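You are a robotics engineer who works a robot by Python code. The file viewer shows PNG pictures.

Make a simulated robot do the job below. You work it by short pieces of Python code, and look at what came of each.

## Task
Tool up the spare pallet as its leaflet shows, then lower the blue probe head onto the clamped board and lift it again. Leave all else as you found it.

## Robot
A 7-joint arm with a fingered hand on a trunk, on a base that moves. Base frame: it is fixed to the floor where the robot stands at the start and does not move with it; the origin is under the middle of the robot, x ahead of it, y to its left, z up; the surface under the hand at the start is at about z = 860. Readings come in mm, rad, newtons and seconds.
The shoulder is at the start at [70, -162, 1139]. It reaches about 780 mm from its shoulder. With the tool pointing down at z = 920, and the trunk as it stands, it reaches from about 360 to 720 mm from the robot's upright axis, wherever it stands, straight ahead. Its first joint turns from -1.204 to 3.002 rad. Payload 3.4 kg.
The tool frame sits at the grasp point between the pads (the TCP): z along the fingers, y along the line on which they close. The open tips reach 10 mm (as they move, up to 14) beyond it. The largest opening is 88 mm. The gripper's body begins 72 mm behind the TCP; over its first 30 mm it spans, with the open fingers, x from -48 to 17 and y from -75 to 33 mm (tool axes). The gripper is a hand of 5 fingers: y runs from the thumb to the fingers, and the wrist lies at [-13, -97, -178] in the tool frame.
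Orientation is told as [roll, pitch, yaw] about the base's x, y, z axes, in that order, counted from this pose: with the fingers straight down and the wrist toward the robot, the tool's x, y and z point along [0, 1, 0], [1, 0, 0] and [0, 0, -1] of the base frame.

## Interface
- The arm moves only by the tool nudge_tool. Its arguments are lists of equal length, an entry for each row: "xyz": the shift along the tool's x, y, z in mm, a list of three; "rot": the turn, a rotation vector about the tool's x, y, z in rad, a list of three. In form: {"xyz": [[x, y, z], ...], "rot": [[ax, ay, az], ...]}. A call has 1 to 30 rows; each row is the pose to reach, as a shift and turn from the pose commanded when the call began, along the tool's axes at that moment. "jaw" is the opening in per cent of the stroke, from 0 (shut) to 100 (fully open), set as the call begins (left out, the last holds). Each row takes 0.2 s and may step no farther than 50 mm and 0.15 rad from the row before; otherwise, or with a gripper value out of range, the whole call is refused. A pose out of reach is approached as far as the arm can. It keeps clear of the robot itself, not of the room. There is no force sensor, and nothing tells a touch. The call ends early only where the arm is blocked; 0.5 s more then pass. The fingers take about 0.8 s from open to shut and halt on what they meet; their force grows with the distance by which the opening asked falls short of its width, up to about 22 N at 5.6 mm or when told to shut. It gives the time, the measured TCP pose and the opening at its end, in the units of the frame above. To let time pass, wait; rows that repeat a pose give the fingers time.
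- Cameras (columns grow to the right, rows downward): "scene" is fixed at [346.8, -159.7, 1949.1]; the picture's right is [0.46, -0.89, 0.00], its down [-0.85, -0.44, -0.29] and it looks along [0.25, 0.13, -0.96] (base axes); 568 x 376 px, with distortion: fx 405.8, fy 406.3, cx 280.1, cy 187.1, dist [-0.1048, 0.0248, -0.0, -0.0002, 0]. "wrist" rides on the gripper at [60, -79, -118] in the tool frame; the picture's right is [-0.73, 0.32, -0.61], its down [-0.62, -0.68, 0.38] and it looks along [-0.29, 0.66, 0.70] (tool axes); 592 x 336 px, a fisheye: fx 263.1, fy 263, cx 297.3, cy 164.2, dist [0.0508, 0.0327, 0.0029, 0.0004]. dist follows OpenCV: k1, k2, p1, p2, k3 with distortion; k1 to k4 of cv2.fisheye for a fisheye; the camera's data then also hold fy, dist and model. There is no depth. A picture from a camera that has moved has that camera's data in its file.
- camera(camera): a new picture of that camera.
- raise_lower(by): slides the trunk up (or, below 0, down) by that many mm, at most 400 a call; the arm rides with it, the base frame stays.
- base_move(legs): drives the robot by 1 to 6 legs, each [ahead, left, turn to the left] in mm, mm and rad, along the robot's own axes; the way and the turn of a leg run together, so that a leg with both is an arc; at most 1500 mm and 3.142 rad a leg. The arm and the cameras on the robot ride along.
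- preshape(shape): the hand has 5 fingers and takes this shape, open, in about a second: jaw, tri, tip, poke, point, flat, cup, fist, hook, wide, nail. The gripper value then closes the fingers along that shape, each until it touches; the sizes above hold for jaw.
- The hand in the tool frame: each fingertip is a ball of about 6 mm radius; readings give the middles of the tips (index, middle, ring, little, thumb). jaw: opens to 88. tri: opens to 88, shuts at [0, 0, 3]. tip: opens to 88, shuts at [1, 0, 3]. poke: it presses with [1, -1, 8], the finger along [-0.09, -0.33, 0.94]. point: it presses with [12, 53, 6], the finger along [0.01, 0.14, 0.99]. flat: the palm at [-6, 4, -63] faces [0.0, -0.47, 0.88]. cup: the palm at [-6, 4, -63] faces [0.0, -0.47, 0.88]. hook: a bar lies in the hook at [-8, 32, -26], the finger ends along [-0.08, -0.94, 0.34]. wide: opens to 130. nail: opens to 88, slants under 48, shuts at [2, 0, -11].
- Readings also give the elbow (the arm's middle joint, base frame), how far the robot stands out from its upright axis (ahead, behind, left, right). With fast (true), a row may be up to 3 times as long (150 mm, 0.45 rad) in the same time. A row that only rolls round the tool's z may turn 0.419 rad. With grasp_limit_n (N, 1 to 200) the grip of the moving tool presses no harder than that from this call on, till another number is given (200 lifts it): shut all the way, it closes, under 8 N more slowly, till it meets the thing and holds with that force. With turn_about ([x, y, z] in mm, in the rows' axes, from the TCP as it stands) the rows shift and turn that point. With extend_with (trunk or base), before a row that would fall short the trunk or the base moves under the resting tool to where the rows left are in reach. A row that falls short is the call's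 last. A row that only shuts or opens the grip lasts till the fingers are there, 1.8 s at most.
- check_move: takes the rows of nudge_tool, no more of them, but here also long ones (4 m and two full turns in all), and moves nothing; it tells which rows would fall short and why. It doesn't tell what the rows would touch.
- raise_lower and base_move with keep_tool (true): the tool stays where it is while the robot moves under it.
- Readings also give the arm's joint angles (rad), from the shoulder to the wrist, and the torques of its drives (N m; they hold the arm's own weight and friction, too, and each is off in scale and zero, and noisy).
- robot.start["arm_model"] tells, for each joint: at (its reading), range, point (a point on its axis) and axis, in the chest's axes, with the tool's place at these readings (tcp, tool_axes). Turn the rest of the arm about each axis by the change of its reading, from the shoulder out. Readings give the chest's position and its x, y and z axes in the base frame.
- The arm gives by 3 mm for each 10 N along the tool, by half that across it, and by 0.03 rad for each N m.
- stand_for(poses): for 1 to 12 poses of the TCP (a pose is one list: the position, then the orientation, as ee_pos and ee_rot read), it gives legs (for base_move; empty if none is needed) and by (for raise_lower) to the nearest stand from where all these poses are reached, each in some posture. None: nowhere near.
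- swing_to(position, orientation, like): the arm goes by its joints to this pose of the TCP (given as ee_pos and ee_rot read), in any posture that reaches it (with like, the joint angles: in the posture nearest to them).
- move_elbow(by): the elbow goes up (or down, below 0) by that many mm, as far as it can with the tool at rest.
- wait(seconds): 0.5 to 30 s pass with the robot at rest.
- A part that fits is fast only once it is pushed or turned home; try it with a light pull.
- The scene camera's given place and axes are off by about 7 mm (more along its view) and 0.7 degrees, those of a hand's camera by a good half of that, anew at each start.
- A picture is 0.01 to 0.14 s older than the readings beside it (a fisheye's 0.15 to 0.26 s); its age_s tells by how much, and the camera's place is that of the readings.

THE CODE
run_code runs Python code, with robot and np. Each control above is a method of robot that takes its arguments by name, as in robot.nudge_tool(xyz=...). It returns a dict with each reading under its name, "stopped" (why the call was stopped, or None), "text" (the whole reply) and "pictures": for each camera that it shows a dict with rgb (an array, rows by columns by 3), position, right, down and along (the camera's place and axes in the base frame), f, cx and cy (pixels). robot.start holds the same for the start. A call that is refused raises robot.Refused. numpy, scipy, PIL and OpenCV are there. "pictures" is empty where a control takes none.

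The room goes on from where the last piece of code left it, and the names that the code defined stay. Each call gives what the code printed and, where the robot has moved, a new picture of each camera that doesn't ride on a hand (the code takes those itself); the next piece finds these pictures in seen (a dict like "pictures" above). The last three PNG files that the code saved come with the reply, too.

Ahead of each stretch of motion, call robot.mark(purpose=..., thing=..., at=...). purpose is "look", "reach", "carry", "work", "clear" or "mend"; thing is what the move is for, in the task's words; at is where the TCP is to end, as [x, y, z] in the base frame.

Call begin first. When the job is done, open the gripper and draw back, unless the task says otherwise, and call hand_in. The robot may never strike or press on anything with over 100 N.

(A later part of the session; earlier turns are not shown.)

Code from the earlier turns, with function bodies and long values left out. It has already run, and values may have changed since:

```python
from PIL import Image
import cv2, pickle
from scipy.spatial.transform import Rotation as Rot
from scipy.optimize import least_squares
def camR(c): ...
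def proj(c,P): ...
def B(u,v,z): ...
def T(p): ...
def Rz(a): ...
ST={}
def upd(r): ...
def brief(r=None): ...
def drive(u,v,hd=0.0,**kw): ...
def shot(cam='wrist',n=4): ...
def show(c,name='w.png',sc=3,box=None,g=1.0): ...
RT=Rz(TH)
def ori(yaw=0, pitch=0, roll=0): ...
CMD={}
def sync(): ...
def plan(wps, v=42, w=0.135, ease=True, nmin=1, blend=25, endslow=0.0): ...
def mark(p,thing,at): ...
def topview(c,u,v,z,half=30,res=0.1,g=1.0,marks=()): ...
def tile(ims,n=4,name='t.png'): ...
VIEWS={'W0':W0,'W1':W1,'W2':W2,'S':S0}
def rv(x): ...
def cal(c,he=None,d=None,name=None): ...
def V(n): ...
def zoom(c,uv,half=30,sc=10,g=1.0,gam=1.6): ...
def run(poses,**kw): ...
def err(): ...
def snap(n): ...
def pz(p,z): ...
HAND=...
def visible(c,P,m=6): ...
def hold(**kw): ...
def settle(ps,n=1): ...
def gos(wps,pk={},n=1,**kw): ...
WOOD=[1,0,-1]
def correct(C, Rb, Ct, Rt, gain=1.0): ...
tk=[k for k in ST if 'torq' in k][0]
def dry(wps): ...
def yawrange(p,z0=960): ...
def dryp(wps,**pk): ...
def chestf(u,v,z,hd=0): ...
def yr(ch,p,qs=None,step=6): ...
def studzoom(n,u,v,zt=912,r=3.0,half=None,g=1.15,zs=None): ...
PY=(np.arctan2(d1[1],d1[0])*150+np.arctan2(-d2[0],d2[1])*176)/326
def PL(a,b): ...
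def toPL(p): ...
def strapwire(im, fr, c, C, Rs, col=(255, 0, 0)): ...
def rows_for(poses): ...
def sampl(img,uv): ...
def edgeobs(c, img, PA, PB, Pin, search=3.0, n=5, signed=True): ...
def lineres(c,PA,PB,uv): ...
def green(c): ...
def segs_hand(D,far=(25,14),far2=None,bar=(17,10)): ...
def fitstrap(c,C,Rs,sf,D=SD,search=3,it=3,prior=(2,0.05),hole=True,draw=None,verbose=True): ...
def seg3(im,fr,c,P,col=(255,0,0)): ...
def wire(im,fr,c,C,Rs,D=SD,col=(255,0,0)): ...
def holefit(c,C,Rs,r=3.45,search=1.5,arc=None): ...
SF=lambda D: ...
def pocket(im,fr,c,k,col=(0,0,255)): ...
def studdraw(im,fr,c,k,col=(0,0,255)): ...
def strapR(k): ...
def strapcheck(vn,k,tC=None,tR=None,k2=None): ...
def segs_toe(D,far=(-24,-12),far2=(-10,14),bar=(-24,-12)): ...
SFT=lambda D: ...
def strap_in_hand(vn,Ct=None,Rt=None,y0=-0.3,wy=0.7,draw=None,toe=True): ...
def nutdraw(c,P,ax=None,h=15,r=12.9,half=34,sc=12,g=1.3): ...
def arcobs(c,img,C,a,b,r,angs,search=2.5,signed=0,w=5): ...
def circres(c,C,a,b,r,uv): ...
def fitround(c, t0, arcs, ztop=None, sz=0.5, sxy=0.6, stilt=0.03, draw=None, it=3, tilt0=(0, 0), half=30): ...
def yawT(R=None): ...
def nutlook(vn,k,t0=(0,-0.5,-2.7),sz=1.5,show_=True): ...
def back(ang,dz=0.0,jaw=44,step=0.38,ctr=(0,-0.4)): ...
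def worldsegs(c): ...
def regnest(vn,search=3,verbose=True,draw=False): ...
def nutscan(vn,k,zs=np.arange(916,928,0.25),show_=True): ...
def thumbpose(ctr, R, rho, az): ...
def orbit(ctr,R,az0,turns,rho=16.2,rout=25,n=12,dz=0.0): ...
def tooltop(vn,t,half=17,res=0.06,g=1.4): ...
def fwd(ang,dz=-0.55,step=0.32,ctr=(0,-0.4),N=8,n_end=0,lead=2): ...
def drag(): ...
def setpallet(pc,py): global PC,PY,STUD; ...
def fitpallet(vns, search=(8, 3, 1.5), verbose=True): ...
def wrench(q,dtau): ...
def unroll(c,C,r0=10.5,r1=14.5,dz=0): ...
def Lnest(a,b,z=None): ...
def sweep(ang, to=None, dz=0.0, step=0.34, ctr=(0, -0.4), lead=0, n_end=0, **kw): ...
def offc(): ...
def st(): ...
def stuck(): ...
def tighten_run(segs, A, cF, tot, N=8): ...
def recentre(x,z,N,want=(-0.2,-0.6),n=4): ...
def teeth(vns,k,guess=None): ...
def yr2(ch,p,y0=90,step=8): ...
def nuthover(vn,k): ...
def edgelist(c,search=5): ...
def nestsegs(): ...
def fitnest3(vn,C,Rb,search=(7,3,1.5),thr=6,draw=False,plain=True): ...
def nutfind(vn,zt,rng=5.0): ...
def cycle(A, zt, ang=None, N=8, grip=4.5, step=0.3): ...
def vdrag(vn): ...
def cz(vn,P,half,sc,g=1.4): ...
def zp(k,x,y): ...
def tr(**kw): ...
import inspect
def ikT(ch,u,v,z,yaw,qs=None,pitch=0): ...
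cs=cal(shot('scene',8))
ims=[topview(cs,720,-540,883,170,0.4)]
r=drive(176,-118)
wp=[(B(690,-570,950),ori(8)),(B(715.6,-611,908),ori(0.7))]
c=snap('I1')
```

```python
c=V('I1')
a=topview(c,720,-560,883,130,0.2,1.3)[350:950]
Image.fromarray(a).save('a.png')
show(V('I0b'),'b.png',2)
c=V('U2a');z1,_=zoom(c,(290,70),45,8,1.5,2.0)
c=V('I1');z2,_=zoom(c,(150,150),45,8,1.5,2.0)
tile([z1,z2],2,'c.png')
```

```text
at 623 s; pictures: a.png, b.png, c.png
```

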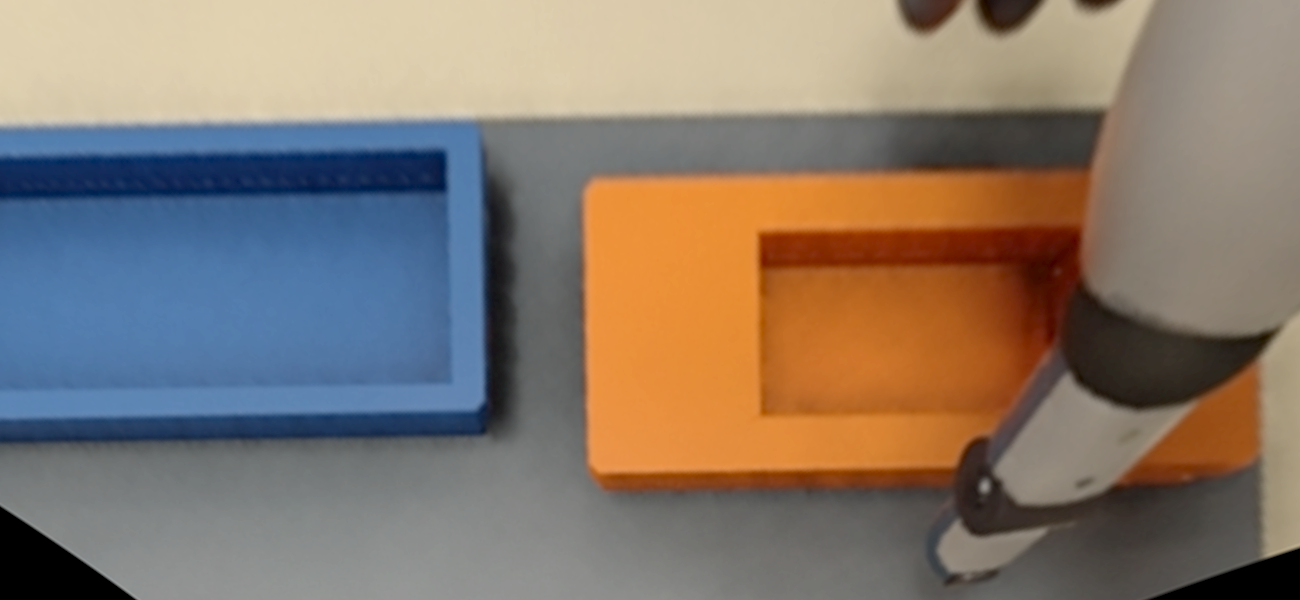

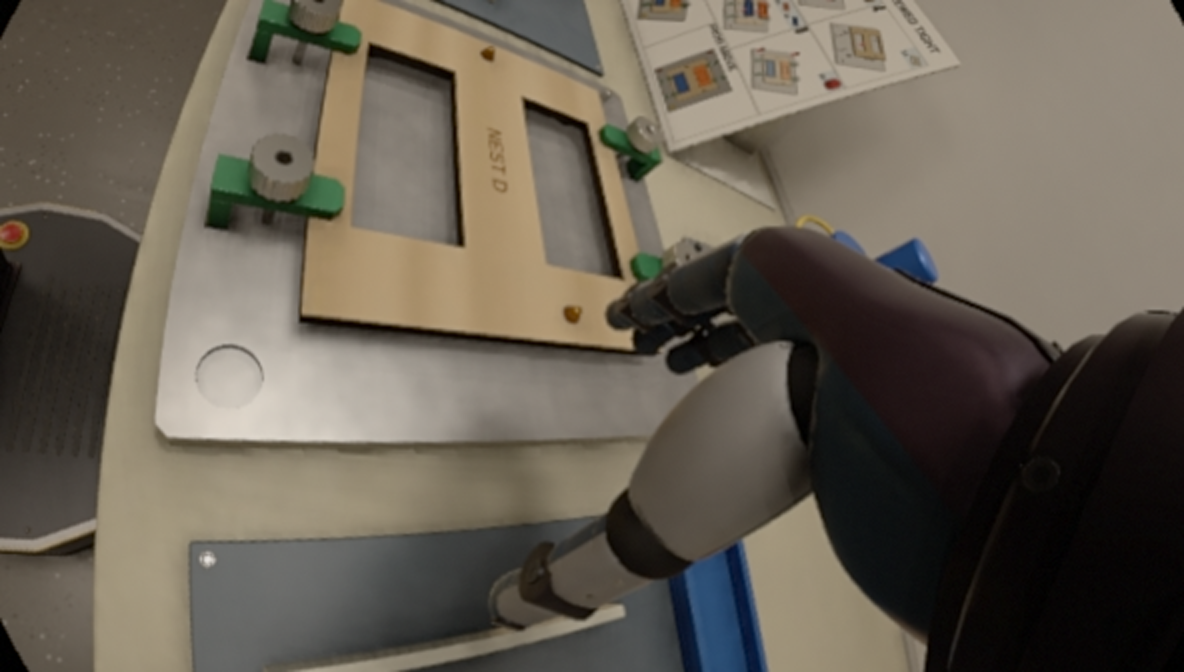

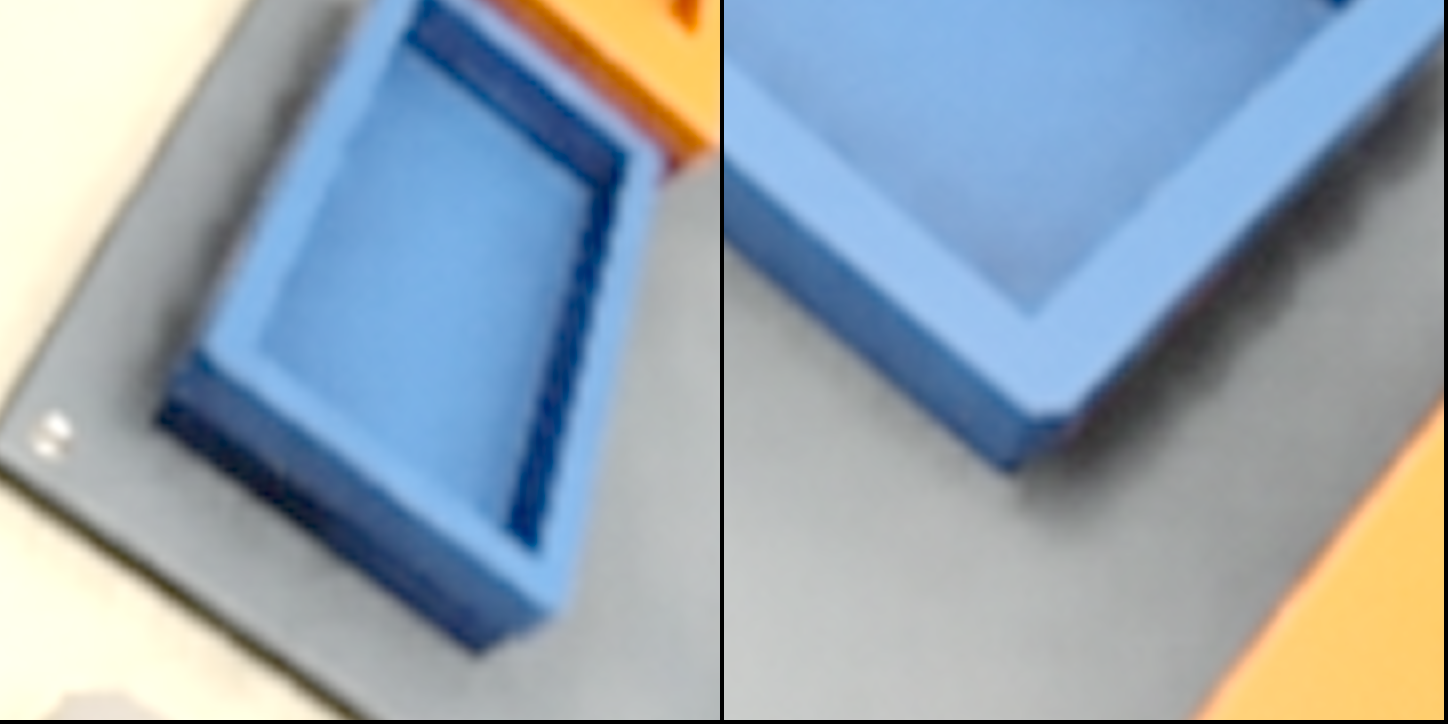

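```python
LUM=np.array([.299,.587,.114],np.float32)
HJ=np.array([(895,480),(935,425),(1000,390),(1100,355),(1160,330),(1250,345),(1560,480),(1776,440),(1776,1008),(1380,1008),(1215,760),(1040,850),(990,872),(900,925),(770,940),(730,900),(745,850),(810,790),(900,755),(935,710),(990,600),(990,570),(940,545)])/3.
def inmask(uv,mask,m=2): return mask is not None and cv2.pointPolygonTest(mask.astype(np.float32),(float(uv[0]),float(uv[1])),True)>-m
def insedges(D):
    W,L,w,l,t=[D[k] for k in('W','L','w','l','t')];k=3.5
    E={'near':((-W,-L+k,0),(-W,L-k,0),(-W+3,0,0),12),'far':((W,-L+k,0),(W,L-k,0),(W-3,0,0),12),
       'left':((-W+k,L,0),(W-k,L,0),(0,L-3,0),6),'right':((-W+k,-L,0),(W-k,-L,0),(0,-L+3,0),6),
       'pnear':((-w,-l+2,0),(-w,l-2,0),(-w-3,0,0),8),'pfar':((w,-l+2,0),(w,l-2,0),(w+3,0,0),8),
       'pleft':((-w+2,l,0),(w-2,l,0),(0,l+3,0),4),'pright':((-w+2,-l,0),(w-2,-l,0),(0,-l-3,0),4),
       'lnear':((-W,-L+k,-t),(-W,L-k,-t),(-W,0,-t+3),12)}
    return {k:(np.array(a,float),np.array(b,float),np.array(i,float),n) for k,(a,b,i,n) in E.items()}
def insobs(c,C,Rb,D,search,mask,use=None,thr=4):
    Y=c['rgbf']@LUM;ch=(c['rgbf']@np.array(D['ch'],np.float32));out=[]
    cam=Rb.T@(c['position']-C)
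    for k,(a,b,i,n) in insedges(D).items():
        if use and k not in use: continue
        if k=='lnear' and cam[0]>-D['W']-15: continue
        side={'near':cam[0]<-D['W']-8,'far':cam[0]>D['W']+8,'left':cam[1]>D['L']+8,'right':cam[1]<-D['L']-8}.get(k,k!='lnear')
        img=Y if (side or (D['lum'] and k!='lnear')) else ch
        nn=np.cross(b-a,i-a);
        for j in range(n):
            A=a+(b-a)*j/n;Bq=a+(b-a)*(j+1)/n;m=(A+Bq)/2;I=m+(i-(a+b)/2)
            uvs=proj(c,[C+Rb@A,C+Rb@Bq])
            if any(inmask(x,mask) for x in uvs): continue
            o=edgeobs(c,img,C+Rb@A,C+Rb@Bq,C+Rb@I,search,1)
            if o and o[0][1]>thr: out.append((k,o[0][0],0.3 if img is Y else 0.6))
    return out
def fitins(vs,C,Rb,D,free=(),sp=(3,3,1,.02,.02,.05),search=(4,2,1.3),draw=None,vshift=0.0,verbose=True,use=None):
    # vs: list of (camera, mask)
    D=dict(D);Cp,Rp,Dp=C,Rb,dict(D);sp=np.array(sp,float);nv=len(vs);x=np.zeros(6+len(free)+3*nv)
    def geo(x):
        d=dict(Dp)
        for k,v in zip(free,x[6:]): d[k]=Dp[k]+v
        return Cp+Rp@x[:3],Rp@rv(x[3:6]),d,x[6+len(free):].reshape(-1,3)*vshift
    for sr in search:
        C,Rb,D,sh=geo(x);ob=[insobs(c,C+sh[j],Rb,D,sr,m,use) for j,(c,m) in enumerate(vs)]
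        grp=[(j,k,np.array([o[1] for o in oo if o[0]==k]),[o[2] for o in oo if o[0]==k][0]) for j,oo in enumerate(ob) for k in dict.fromkeys(o[0] for o in oo)]
        def res(x,parts=False):
            C,Rb,d,sh=geo(x);E=insedges(d)
            o=[lineres(vs[j][0],C+sh[j]+Rb@E[k][0],C+sh[j]+Rb@E[k][1],uv)/s for j,k,uv,s in grp]
            return o if parts else np.r_[np.concatenate(o),x[:6]/sp,x[6:6+len(free)]/3,x[6+len(free):]]
        r=least_squares(res,x,x_scale=np.r_[1,1,1,.01,.01,.01,np.ones(len(x)-6)],loss='soft_l1',f_scale=1.3);x=r.x
    C,Rb,D,sh=geo(x)
    if verbose:
        sd=np.sqrt(np.diag(np.linalg.inv(r.jac.T@r.jac)))
        print('insert',T(C),'rpy',np.degrees(Rot.from_matrix(RT.T@Rb).as_euler('xyz')),{k:round(D[k],2) for k in free},'sd',sd[:3],np.degrees(sd[3:6]))
        print('   ',[(j,k,len(uv),round(float(np.median(o)*s),2)) for (j,k,uv,s),o in zip(grp,res(x,True))])
    if draw is not None:
        c=vs[0][0];z,fr=zoom(c,proj(c,C)[0],110,4,1.3,1.8)
        for k,(a,b,i,n) in insedges(D).items(): seg3(z,fr,c,[C+sh[0]+Rb@a,C+sh[0]+Rb@b],(255,0,0) if D['ch'][2]>0 else (0,0,255))
        for o in ob[0]: cv2.circle(z,tuple(((o[1]-fr[:2])*fr[2]).astype(int)),2,(255,255,0),-1)
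        draw.append((z,fr))
    return C,Rb,D
DO=dict(W=29.5,L=67,w=18.3,l=32.5,t=8,ch=(1,0,-1),lum=True)
DB=dict(W=29.5,L=67,w=23.2,l=60.5,t=8,ch=(-1,0,1),lum=False)
dr=[]
CB,RB,DB1=fitins([(V('I1'),HJ),(V('B1'),HJ),(V('U2a'),HAND),(V('U1a'),HAND)],B(726.3,-459.1,883),RT@Rz(np.radians(1.2)),DB,free=('W','L','w','l','t'),sp=(3,3,3,.001,.001,.05),draw=dr,vshift=0.7)
CO,RO,DO1=fitins([(V('I1'),HJ),(V('U2a'),HAND),(V('U1a'),HAND)],B(715.6,-615.6,883),RT@Rz(np.radians(0.7)),DO,free=('W','L','w','l','t'),sp=(3,3,3,.001,.001,.05),draw=dr,vshift=0.7)
tile([d[0] for d in dr],2)
```

```text
insert [ 726.18 -458.92  882.55] rpy [-0.03  0.01  0.94] {'W': np.float64(29.45), 'L': np.float64(67.2), 'w': np.float64(23.56), 'l': np.float64(60.39), 't': np.float64(11.5)} sd [0.44 0.45 0.49] [0.05 0.06 0.07]
    [(0, 'near', 11, 0.13), (0, 'far', 10, 0.06), (0, 'left', 2, 0.15), (0, 'right', 6, -0.11), (0, 'pnear', 8, -0.28), (0, 'pfar', 7, -0.0), (0, 'pleft', 3, -0.04), (0, 'pright', 4, 0.23), (0, 'lnear', 11, -0.04), (1, 'near', 11, -0.12), (1, 'far', 12, -0.09), (1, 'left', 6, -0.06), (1, 'right', 5, 0.14), (1, 'pnear', 8, 0.2), (1, 'pleft', 4, 0.04), (1, 'pright', 4, 0.04), (2, 'near', 12, -0.1), (2, 'far', 11, 0.17), (2, 'left', 6, -0.09), (2, 'right', 6, 0.76), (2, 'pnear', 8, -0.03), (2, 'pfar', 8, -0.11), (2, 'pleft', 4, 0.1), (2, 'pright', 4, -0.26), (3, 'near', 12, -0.15), (3, 'far', 10, 0.06), (3, 'left', 6, -0.12), (3, 'right', 5, 1.08), (3, 'pnear', 8, 0.07), (3, 'pfar', 8, -0.14), (3, 'pleft', 4, 0.47), (3, 'pright', 4, -0.39)]
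insert [ 715.77 -613.55  882.34] rpy [-0.   0.   0.9] {'W': np.float64(29.67), 'L': np.float64(66.58), 'w': np.float64(18.54), 'l': np.float64(31.73), 't': np.float64(10.6)} sd [0.47 0.88 0.54] [0.05 0.06 0.09]
    [(0, 'near', 7, 0.19), (0, 'far', 9, 0.04), (0, 'left', 6, 0.01), (0, 'pnear', 5, -0.36), (0, 'pfar', 8, -0.02), (0, 'pleft', 4, -0.04), (0, 'lnear', 6, -0.0), (1, 'near', 9, -0.07), (1, 'far', 6, 0.13), (1, 'left', 6, -0.13), (1, 'pnear', 8, 0.18), (1, 'pfar', 8, -0.18), (1, 'pleft', 4, 0.26), (1, 'pright', 4, -0.08), (2, 'near', 8, -0.13), (2, 'far', 4, 0.26), (2, 'left', 6, -0.08), (2, 'pnear', 8, 0.13), (2, 'pfar', 4, -0.26), (2, 'pleft', 2, 0.06), (2, 'pright', 3, 0.04)]
at 623 s; pictures: t.png
```

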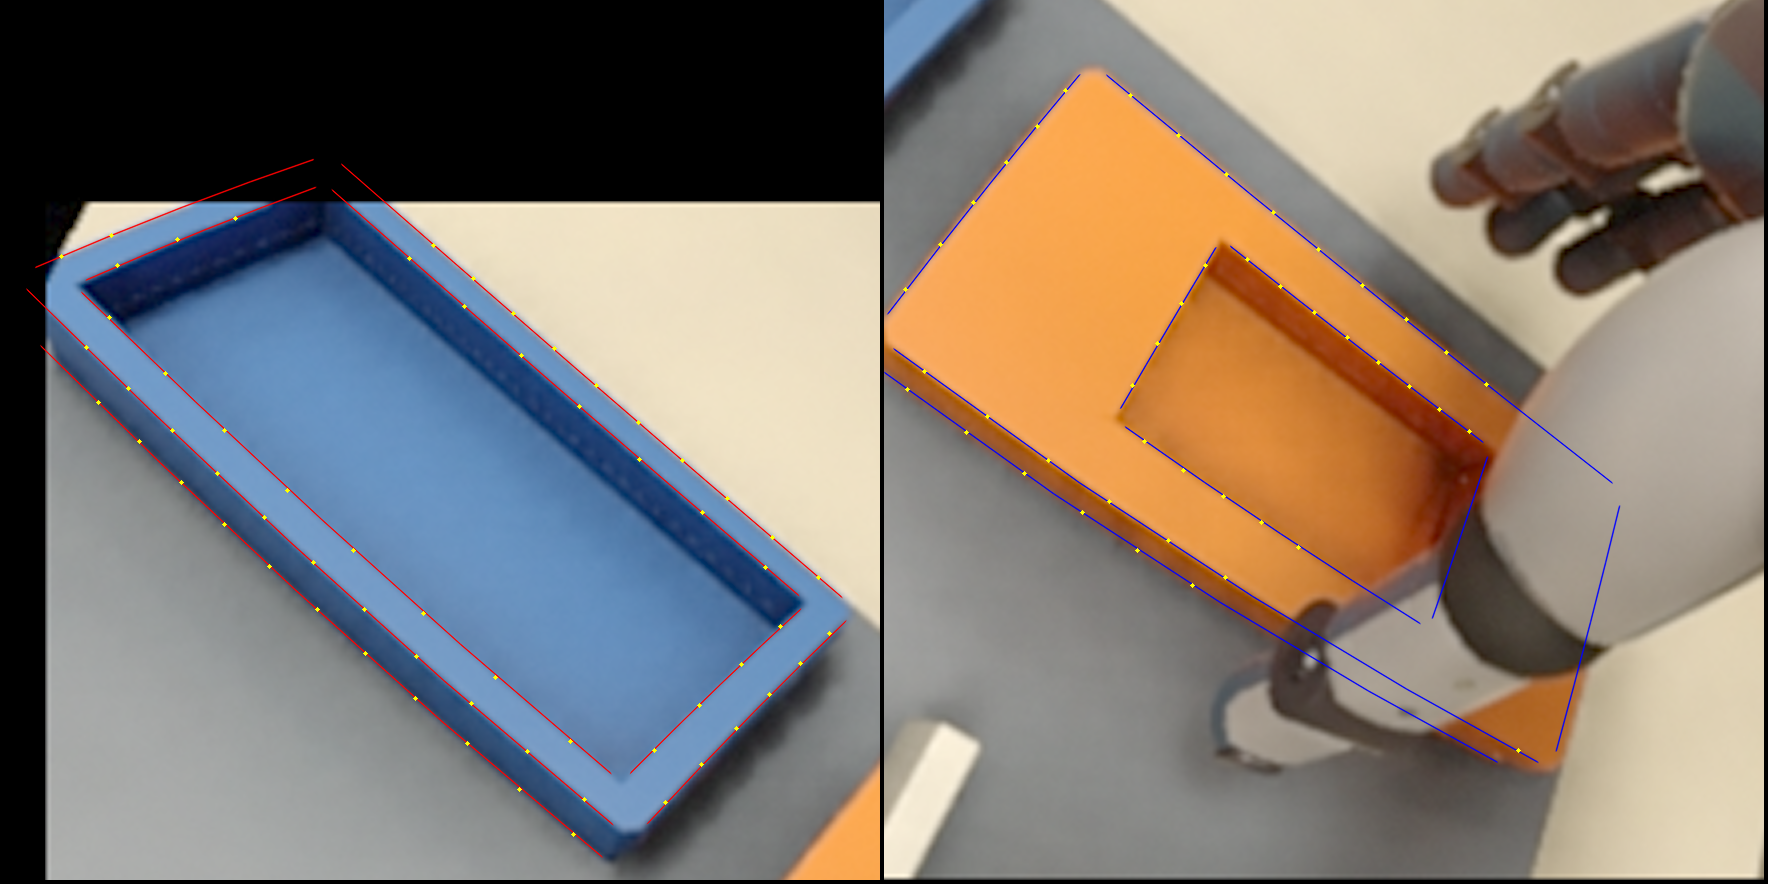

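```python
DO.update(W=29.55,L=67.2,w=18.5,l=32.35,t=10.7);DB.update(W=29.45,L=67.2,w=23.55,l=60.4,t=11.3)
CO,RO,_=fitins([(V('I1'),HJ)],B(715.7,-614.2,882.4),RT@Rz(np.radians(0.9)),DO,sp=(3,3,.4,.002,.002,.05))
o=T(CO)
tg=B(o[0]+0.6,o[1]+4.3,883.2)
mark('reach','orange insert',tg)
run(settle(plan([(tg,ori(1.0))],v=9,w=0.1),1),jaw=84)
brief();print(err(),ST['fingertips'])
```

```text
insert [ 716.16 -614.24  882.43] rpy [-0.01 -0.06  0.82] {} sd [0.13 0.07 0.22] [0.11 0.12 0.11]
    [(0, 'near', 7, 0.1), (0, 'far', 8, 0.1), (0, 'left', 6, 0.05), (0, 'pnear', 5, -0.29), (0, 'pfar', 7, 0.0), (0, 'pleft', 4, -0.15), (0, 'lnear', 6, 0.05)]
t 624.2 T [ 717.77 -611.2   883.4 ] rpyT [-0.   -0.06  1.04] w 73.2 stop None q [ 1.21  1.1  -1.78  0.9   2.15 -0.45 -0.54] chest [ 180.47 -118.55 1251.  ]
(array([ 1.01, -1.26,  0.2 ]), array([ 0.  , -0.06,  0.04])) [[4.5, 41.9, 3.3], [-8.6, 42.5, 2.6], [-23.3, 42.5, 0.0], [-35.8, 43.1, -13.3], [0.2, -44.1, 1.1]]
at 624 s; pictures: scene
```

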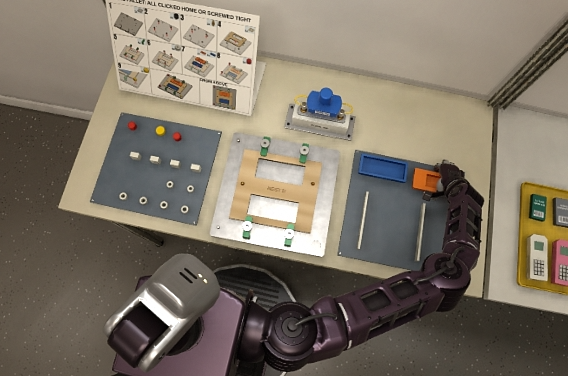

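```python
tg=B(716.2,-610.0,880.5)
run([(tg,CMD['R'])]*2)
print(T(ST['ee_pos']))
hold(jaw=0,grasp_limit_n=11)
brief();print(ST['fingertips'])
c=snap('I2');dr=[]
C2,R2,_=fitins([(c,HJ)],CO,RO,DO,sp=(3,3,1,.02,.02,.05),draw=dr)
tile([dr[0][0]],1)
```

```text
[ 716.07 -610.95  879.2 ]
t 626.2 T [ 715.73 -611.07  879.1 ] rpyT [-0.   -0.06  1.04] w 54.0 stop None q [ 1.2   1.09 -1.77  0.89  2.16 -0.45 -0.55] chest [ 180.47 -118.55 1251.  ]
[[5.0, 34.2, 2.7], [-8.9, 34.6, 3.3], [-23.1, 33.5, 0.0], [-36.6, 30.4, -9.5], [-0.3, -32.1, 3.4]]
insert [ 716.39 -614.11  882.38] rpy [ 0.04 -0.09 -0.59] {} sd [0.21 0.06 0.36] [0.37 0.28 0.18]
    [(0, 'near', 7, 0.25), (0, 'far', 5, 0.07), (0, 'left', 6, 0.06), (0, 'pnear', 4, -0.42), (0, 'pfar', 5, 0.08), (0, 'pleft', 4, -0.07), (0, 'lnear', 7, -0.53)]
at 626 s; pictures: scene, t.png
```

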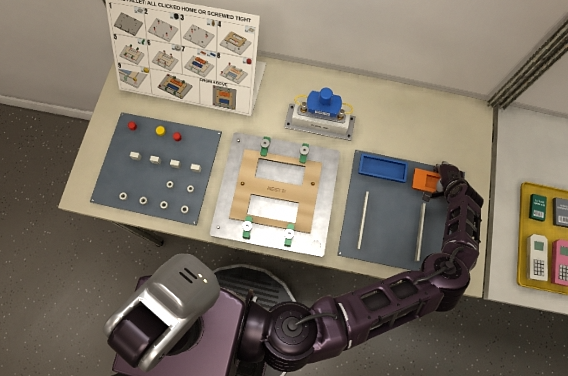

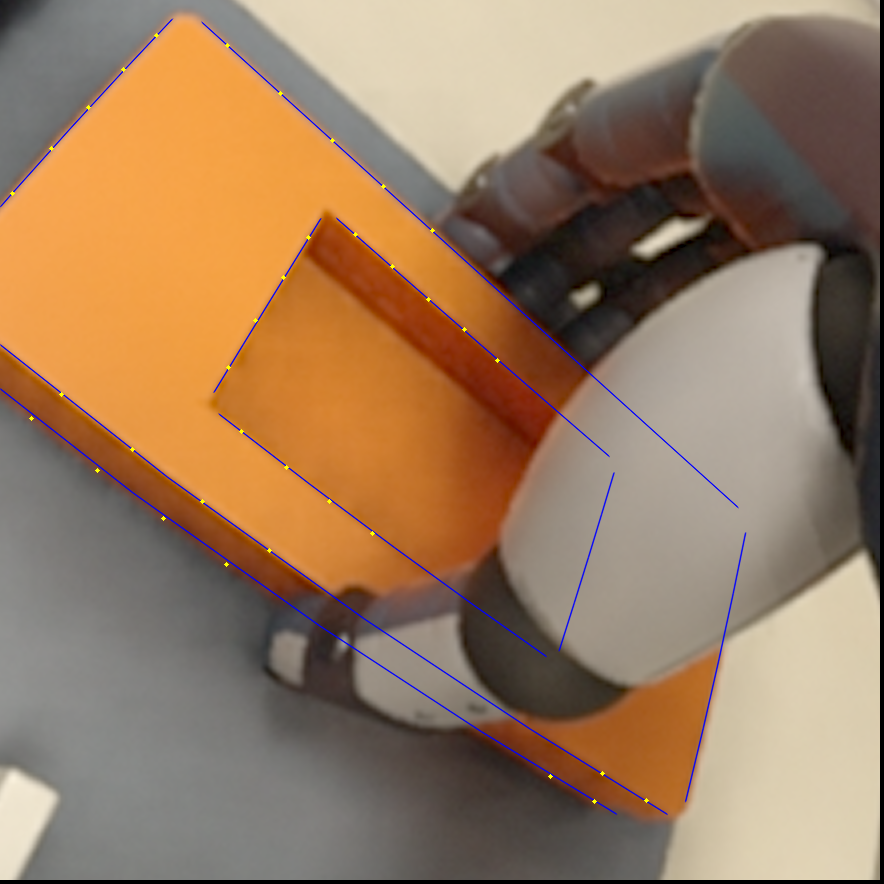

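```python
print(VIEWS['B2']['width'],VIEWS['B2']['fingertips'])
def intool(c,C,Rb): return c['tR'].T@(C-c['tp']),c['tR'].T@Rb
def toolfor(Ct,Rt,rel): R=Rt@rel[1].T;return Ct-R@rel[0],R
relO=intool(V('I2'),C2,R2);print(relO[0])
RN=RT@Rz(PY)
WF=Lnest(52.45,0);print(T(WF))
ph,Rh=toolfor(WF+[0,0,16.5+6],RN,relO)
p=CMD['p'].copy();R=CMD['R']
wp=[(pz(p,925),R),(B(690,-480,950),R),(pz(ph,950),Rh),(ph,Rh)]
mark('carry','orange insert',ph)
gos(wp,pk=dict(v=38,endslow=1.5),n=2)
c=snap('I3');show(c,'a.png',3);brief();print(err())
```

```text
37.1 [[5.1, 27.5, 3.0], [-9.1, 26.7, 3.4], [-22.7, 27.0, 0.5], [-36.5, 21.7, -10.2], [0.9, -29.0, 2.6]]
[-2.85  0.17 -2.97]
[ 643.83 -178.8   897.9 ]
t 630.2 T [ 643.05 -176.03  916.6 ] rpyT [-0.06  0.17  3.68] w 54.3 stop None q [ 1.41  0.61 -1.96  2.06  0.52 -1.24  1.71] chest [ 181.53 -116.14 1249.2 ]
(array([-0.42, -0.06, -0.83]), array([0.01, 0.14, 0.02]))
at 630 s; pictures: scene, a.png
```

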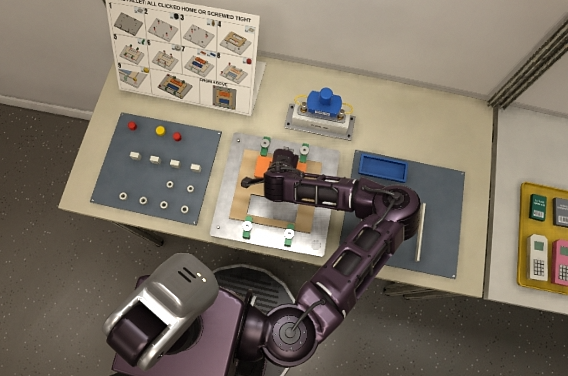

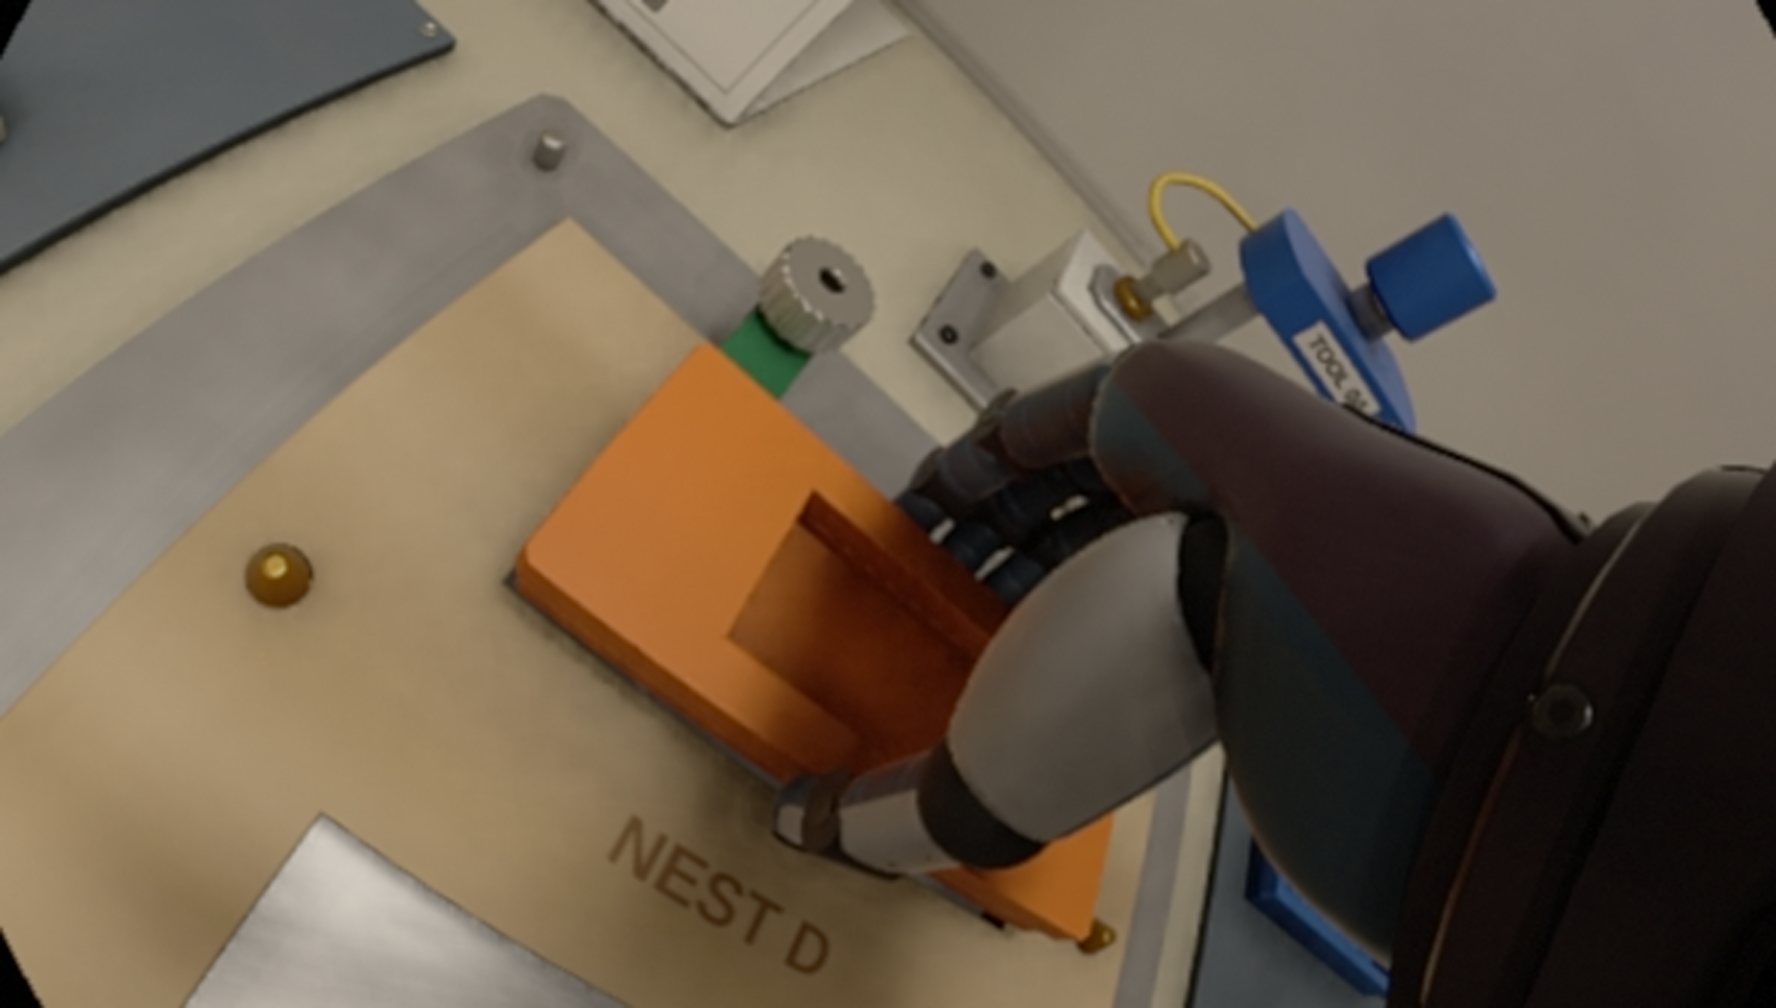

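```python
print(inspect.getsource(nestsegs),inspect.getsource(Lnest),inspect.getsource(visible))
HJ2=np.array([(885,495),(935,440),(1000,390),(1100,355),(1160,330),(1250,345),(1560,480),(1776,440),(1776,1008),(1380,1008),(1215,760),(1040,855),(990,880),(880,890),(770,845),(762,800),(810,760),(930,730),(960,660),(990,615)])/3.
c=V('I3');dr=[]
DO['lum']=False
C3,R3,_=fitins([(c,HJ2)],c['tp']+c['tR']@relO[0],c['tR']@relO[1],DO,sp=(3,3,1,.04,.04,.05),draw=dr)
print('rel',intool(c,C3,R3)[0],np.degrees(Rot.from_matrix(relO[1].T@intool(c,C3,R3)[1]).as_rotvec()))
z1,_=zoom(c,(185,205),35,12,1.6,2.0);z2,_=zoom(c,(340,300),35,12,1.6,2.0)
tile([dr[0][0]],1,'a.png');tile([z1,z2],2,'b.png')
```

```text
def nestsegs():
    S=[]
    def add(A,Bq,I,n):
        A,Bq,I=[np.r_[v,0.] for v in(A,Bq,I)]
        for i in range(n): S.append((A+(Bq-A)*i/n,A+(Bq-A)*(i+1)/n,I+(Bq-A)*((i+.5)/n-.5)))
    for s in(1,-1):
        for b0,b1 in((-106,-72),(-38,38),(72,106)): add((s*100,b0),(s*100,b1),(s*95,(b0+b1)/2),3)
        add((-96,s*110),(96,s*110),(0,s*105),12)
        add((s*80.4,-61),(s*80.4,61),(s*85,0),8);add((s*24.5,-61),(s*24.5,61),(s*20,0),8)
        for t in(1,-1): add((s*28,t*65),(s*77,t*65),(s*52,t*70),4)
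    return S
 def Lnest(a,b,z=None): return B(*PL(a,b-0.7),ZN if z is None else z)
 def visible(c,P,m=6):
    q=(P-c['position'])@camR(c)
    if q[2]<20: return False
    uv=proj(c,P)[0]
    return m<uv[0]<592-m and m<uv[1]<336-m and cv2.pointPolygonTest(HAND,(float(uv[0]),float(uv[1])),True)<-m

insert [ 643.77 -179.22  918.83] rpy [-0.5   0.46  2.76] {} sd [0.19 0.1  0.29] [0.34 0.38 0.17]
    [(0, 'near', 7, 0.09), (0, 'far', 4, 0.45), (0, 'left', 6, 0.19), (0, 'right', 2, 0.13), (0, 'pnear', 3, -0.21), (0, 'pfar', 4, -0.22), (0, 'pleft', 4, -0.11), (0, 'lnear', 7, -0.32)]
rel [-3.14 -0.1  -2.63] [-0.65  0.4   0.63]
at 630 s; pictures: a.png, b.png
```

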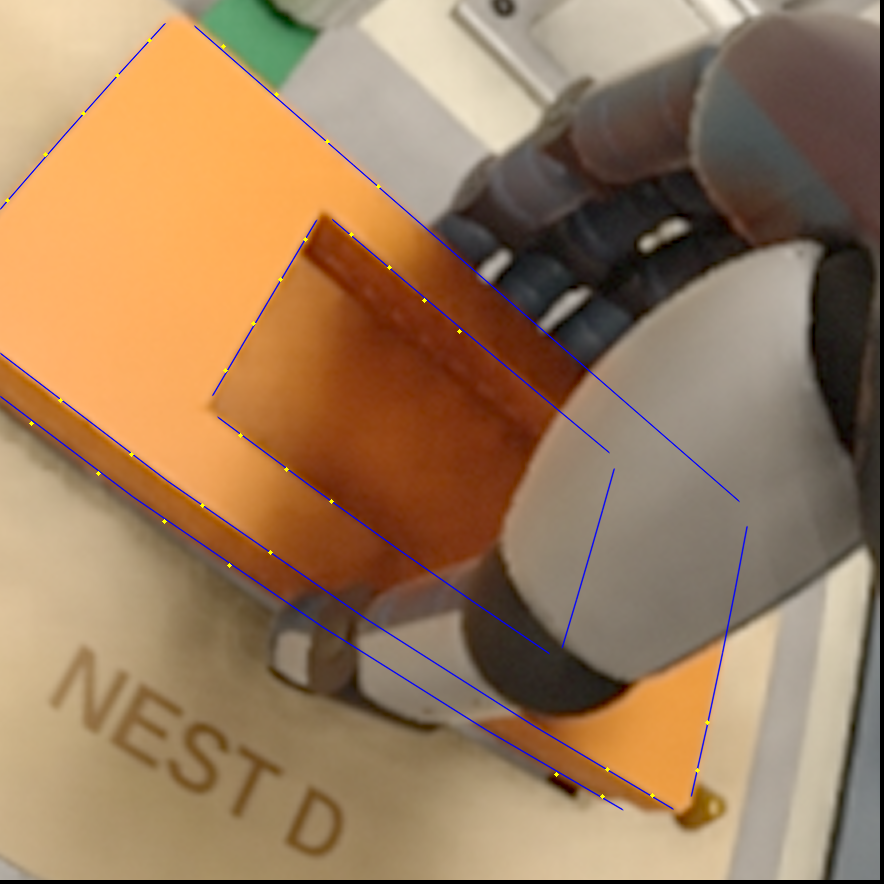

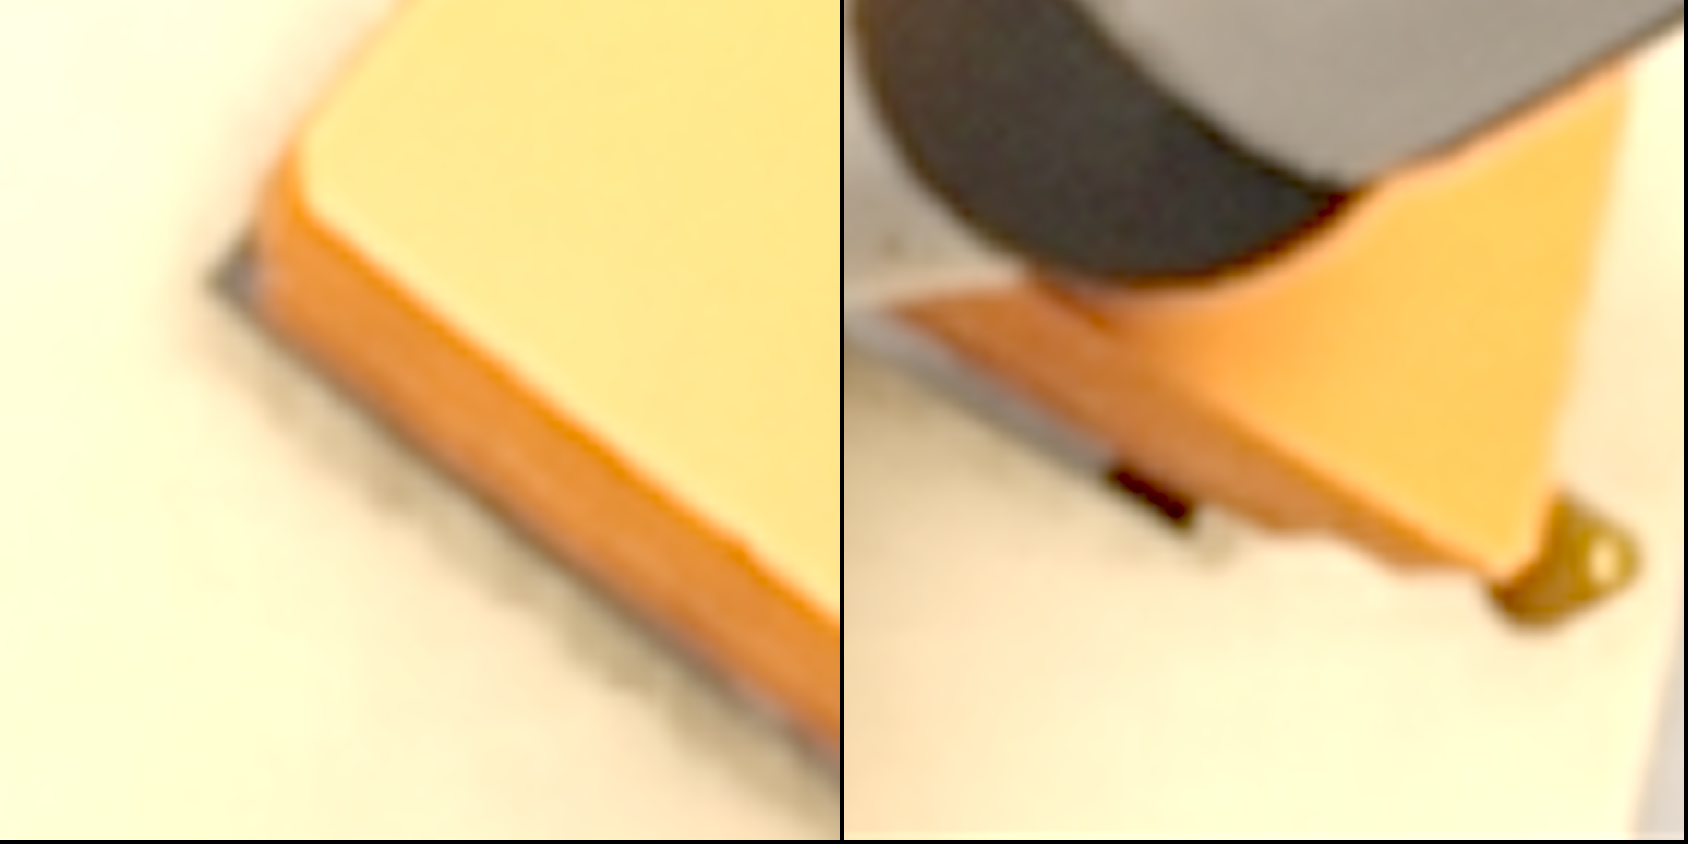

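```python
def inshull(c,C,Rb,D):
    P=[C+Rb@np.array([sa*D['W']*(1 if z>-7 else .93),sb*D['L']*(1 if z>-7 else .97)*t,z]) for sa in(1,-1) for sb in(1,-1) for t in(1,.5,0) for z in(0,-6,-16.5)]
    return cv2.convexHull(proj(c,P).astype(np.float32))[:,0]
def fitnest4(c,masks,C=None,Rb=None,sp=(3,3,1.0,.003,.003,.03),search=(5,2.5,1.4),thr=5,draw=None,extra=True):
    C=Lnest(0,0) if C is None else C;Rb=RT@Rz(PY) if Rb is None else Rb;C0,R0=C,Rb;sp=np.array(sp)
    img=c['rgbf']@np.array(WOOD,np.float32)
    def vis(P):
        if ((P-c['position'])@camR(c))[2]<20: return False
        uv=proj(c,P)[0];return 5<uv[0]<587 and 5<uv[1]<331 and not any(inmask(uv,m,4) for m in masks)
    for sr in search:
        ob=[]
        for a,b,i in nestsegs():
            A_,Bq=C+Rb@a,C+Rb@b
            if not(vis(A_) and vis(Bq)): continue
            o=edgeobs(c,img,A_,Bq,C+Rb@i,sr,1)
            if o and o[0][1]>thr: ob.append((a,b,o[0][0]))
        def res(x):
            Rr=R0@rv(x[3:]);Cc=C0+R0@x[:3];return np.r_[[lineres(c,Cc+Rr@a,Cc+Rr@b,uv)[0]/0.3 for a,b,uv in ob],x/sp]
        r=least_squares(res,np.zeros(6),x_scale=[1,1,1,.01,.01,.01],loss='soft_l1',f_scale=1.2);C=C0+R0@r.x[:3];Rb=R0@rv(r.x[3:])
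    sd=np.sqrt(np.diag(np.linalg.inv(r.jac.T@r.jac)))
    print('nest',T(C),'rpy',np.degrees(Rot.from_matrix(RT.T@Rb).as_euler('xyz')),'n',len(ob),'med',round(float(np.median(np.abs(r.fun[:len(ob)])))*0.3,2),'sd',sd[:3],np.degrees(sd[3:]))
    if draw is not None:
        im=np.ascontiguousarray(cv2.resize(np.clip(255*(c['rgbf']/255)**(1/1.5),0,255).astype(np.uint8),None,fx=3,fy=3,interpolation=cv2.INTER_CUBIC));fr=(-1/3,-1/3,3)
        for a,b,i in nestsegs():
            if ((C+Rb@a-c['position'])@camR(c))[2]>20: seg3(im,np.array(fr),c,[C+Rb@a,C+Rb@b],(0,0,255))
        for a,b,uv in ob: cv2.circle(im,tuple(((uv-fr[:2])*3).astype(int)),2,(255,255,0),-1)
        draw.append((im,np.array(fr)))
    return C,Rb
dr=[]
CN,RNn=fitnest4(c,[HJ2,inshull(c,C3,R3,DO)],draw=dr)
def insrel(C,Rb,CN,RN,a):
    print('insert bottom in nest frame',RN.T@(C+Rb@[0,0,-16.5]-CN)-[a,0,0],'rot',np.degrees(Rot.from_matrix(RN.T@Rb).as_euler('xyz')))
insrel(C3,R3,CN,RNn,52.45)
Image.fromarray(dr[0][0][:,:1300]).save('a.png')
```

```text
nest [ 592.8  -179.79  896.76] rpy [-0.25 -0.13  2.05] n 18 med 0.09 sd [0.11 0.11 0.24] [0.1  0.17 0.08]
insert bottom in nest frame [-1.6  -1.42  5.45] rot [-0.25  0.58  0.72]
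at 630 s; pictures: a.png
```

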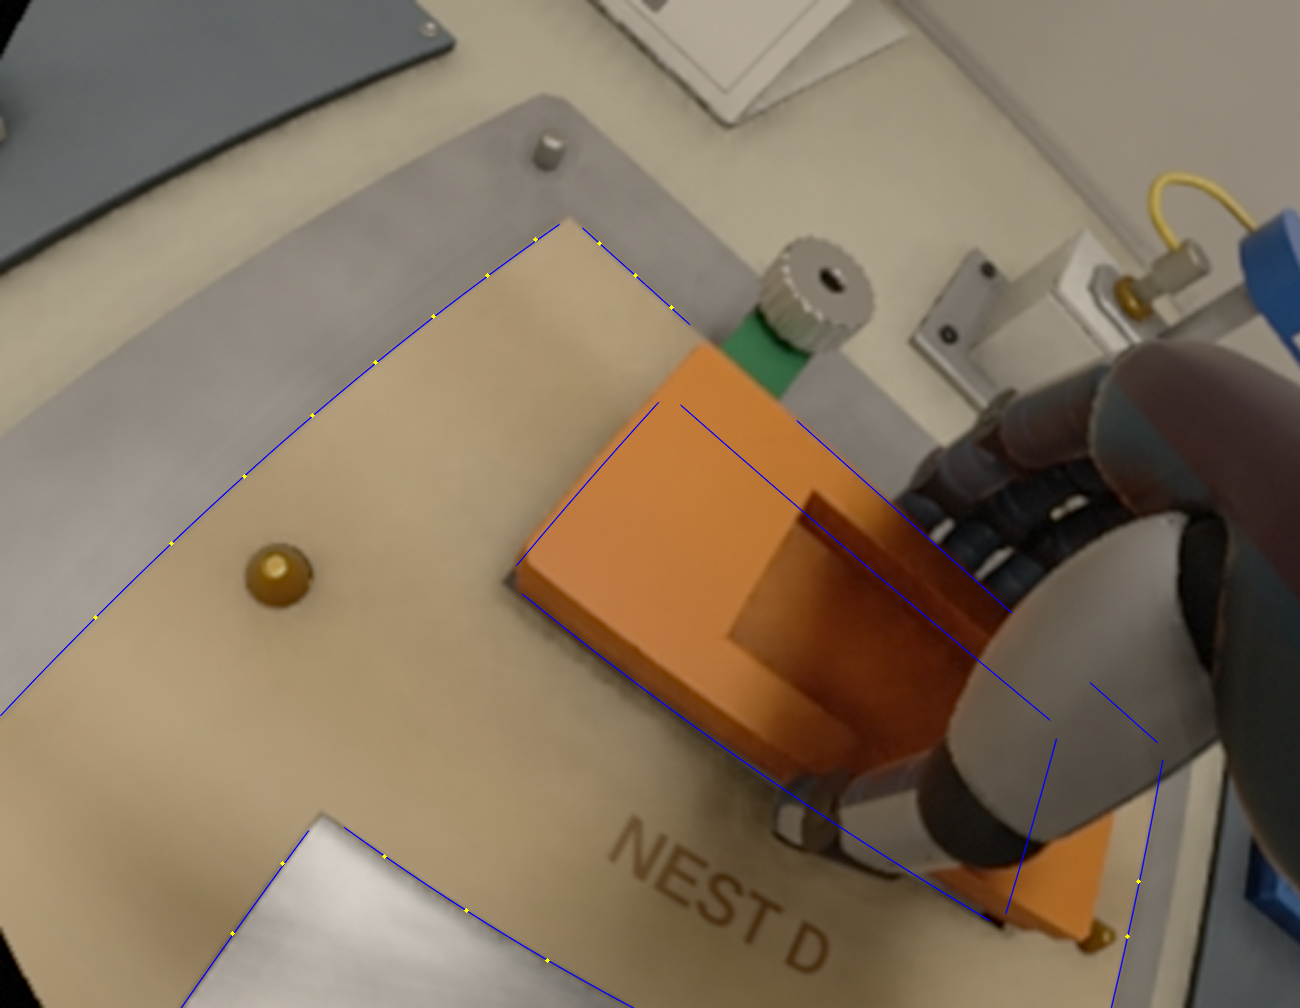

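```python
p,R=correct(C3,R3,CN+RNn@[52.45,0,16.5+2.3],RNn)
mark('carry','orange insert',p-[0,0,7])
run(settle(plan([(p,R)],v=3,w=0.01,ease=False),2))
def look_ins(name,rel,D,a,mask=HJ2,draw=None):
    c=snap(name) if name not in VIEWS else V(name)
    C,Rb,_=fitins([(c,mask)],c['tp']+c['tR']@rel[0],c['tR']@rel[1],D,sp=(3,3,1,.03,.03,.05),draw=draw)
    CN,RN=fitnest4(c,[mask,inshull(c,C,Rb,D)]+EXTRA(c),draw=draw)
    insrel(C,Rb,CN,RN,a);r=intool(c,C,Rb);print('rel',r[0]);return C,Rb,CN,RN,r
EXTRA=lambda c:[]
dr=[];C4,R4,CN,RNn,relO=look_ins('I4',intool(V('I3'),C3,R3),DO,52.45,draw=dr)
brief();print(err(),ST[tk]);tq0=np.array(ST[tk])
c=V('I4');z1,_=zoom(c,(185,205),35,12,1.3,1.6);z2,_=zoom(c,(340,300),35,12,1.3,1.6);tile([z1,z2],2,'b.png')
```

```text
insert [ 645.1  -178.6   917.32] rpy [-0.27 -0.17  1.5 ] {} sd [0.19 0.1  0.29] [0.33 0.36 0.17]
    [(0, 'near', 7, 0.08), (0, 'far', 4, 0.37), (0, 'left', 6, 0.18), (0, 'right', 2, 0.06), (0, 'pnear', 4, -0.15), (0, 'pfar', 3, 0.02), (0, 'pleft', 4, -0.08), (0, 'lnear', 7, -0.5)]
nest [ 592.79 -180.62  898.05] rpy [-0.36 -0.14  2.05] n 17 med 0.08 sd [0.15 0.17 0.28] [0.12 0.19 0.12]
insert bottom in nest frame [-0.05  0.06  2.64] rot [ 0.09 -0.03 -0.55]
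rel [-2.92 -0.05 -2.71]
t 631.1 T [ 645.36 -175.51  914.1 ] rpyT [ 0.34 -0.63  2.99] w 53.9 stop None q [ 1.39  0.61 -1.96  2.05  0.5  -1.24  1.73] chest [ 181.53 -116.14 1249.2 ]
(array([ 0.44, -0.94, -0.19]), array([ 0.18, -0.07,  0.05])) [11.63, 0.72, 4.48, 0.96, -0.67, -0.07, -0.01]
at 631 s; pictures: scene, b.png
```

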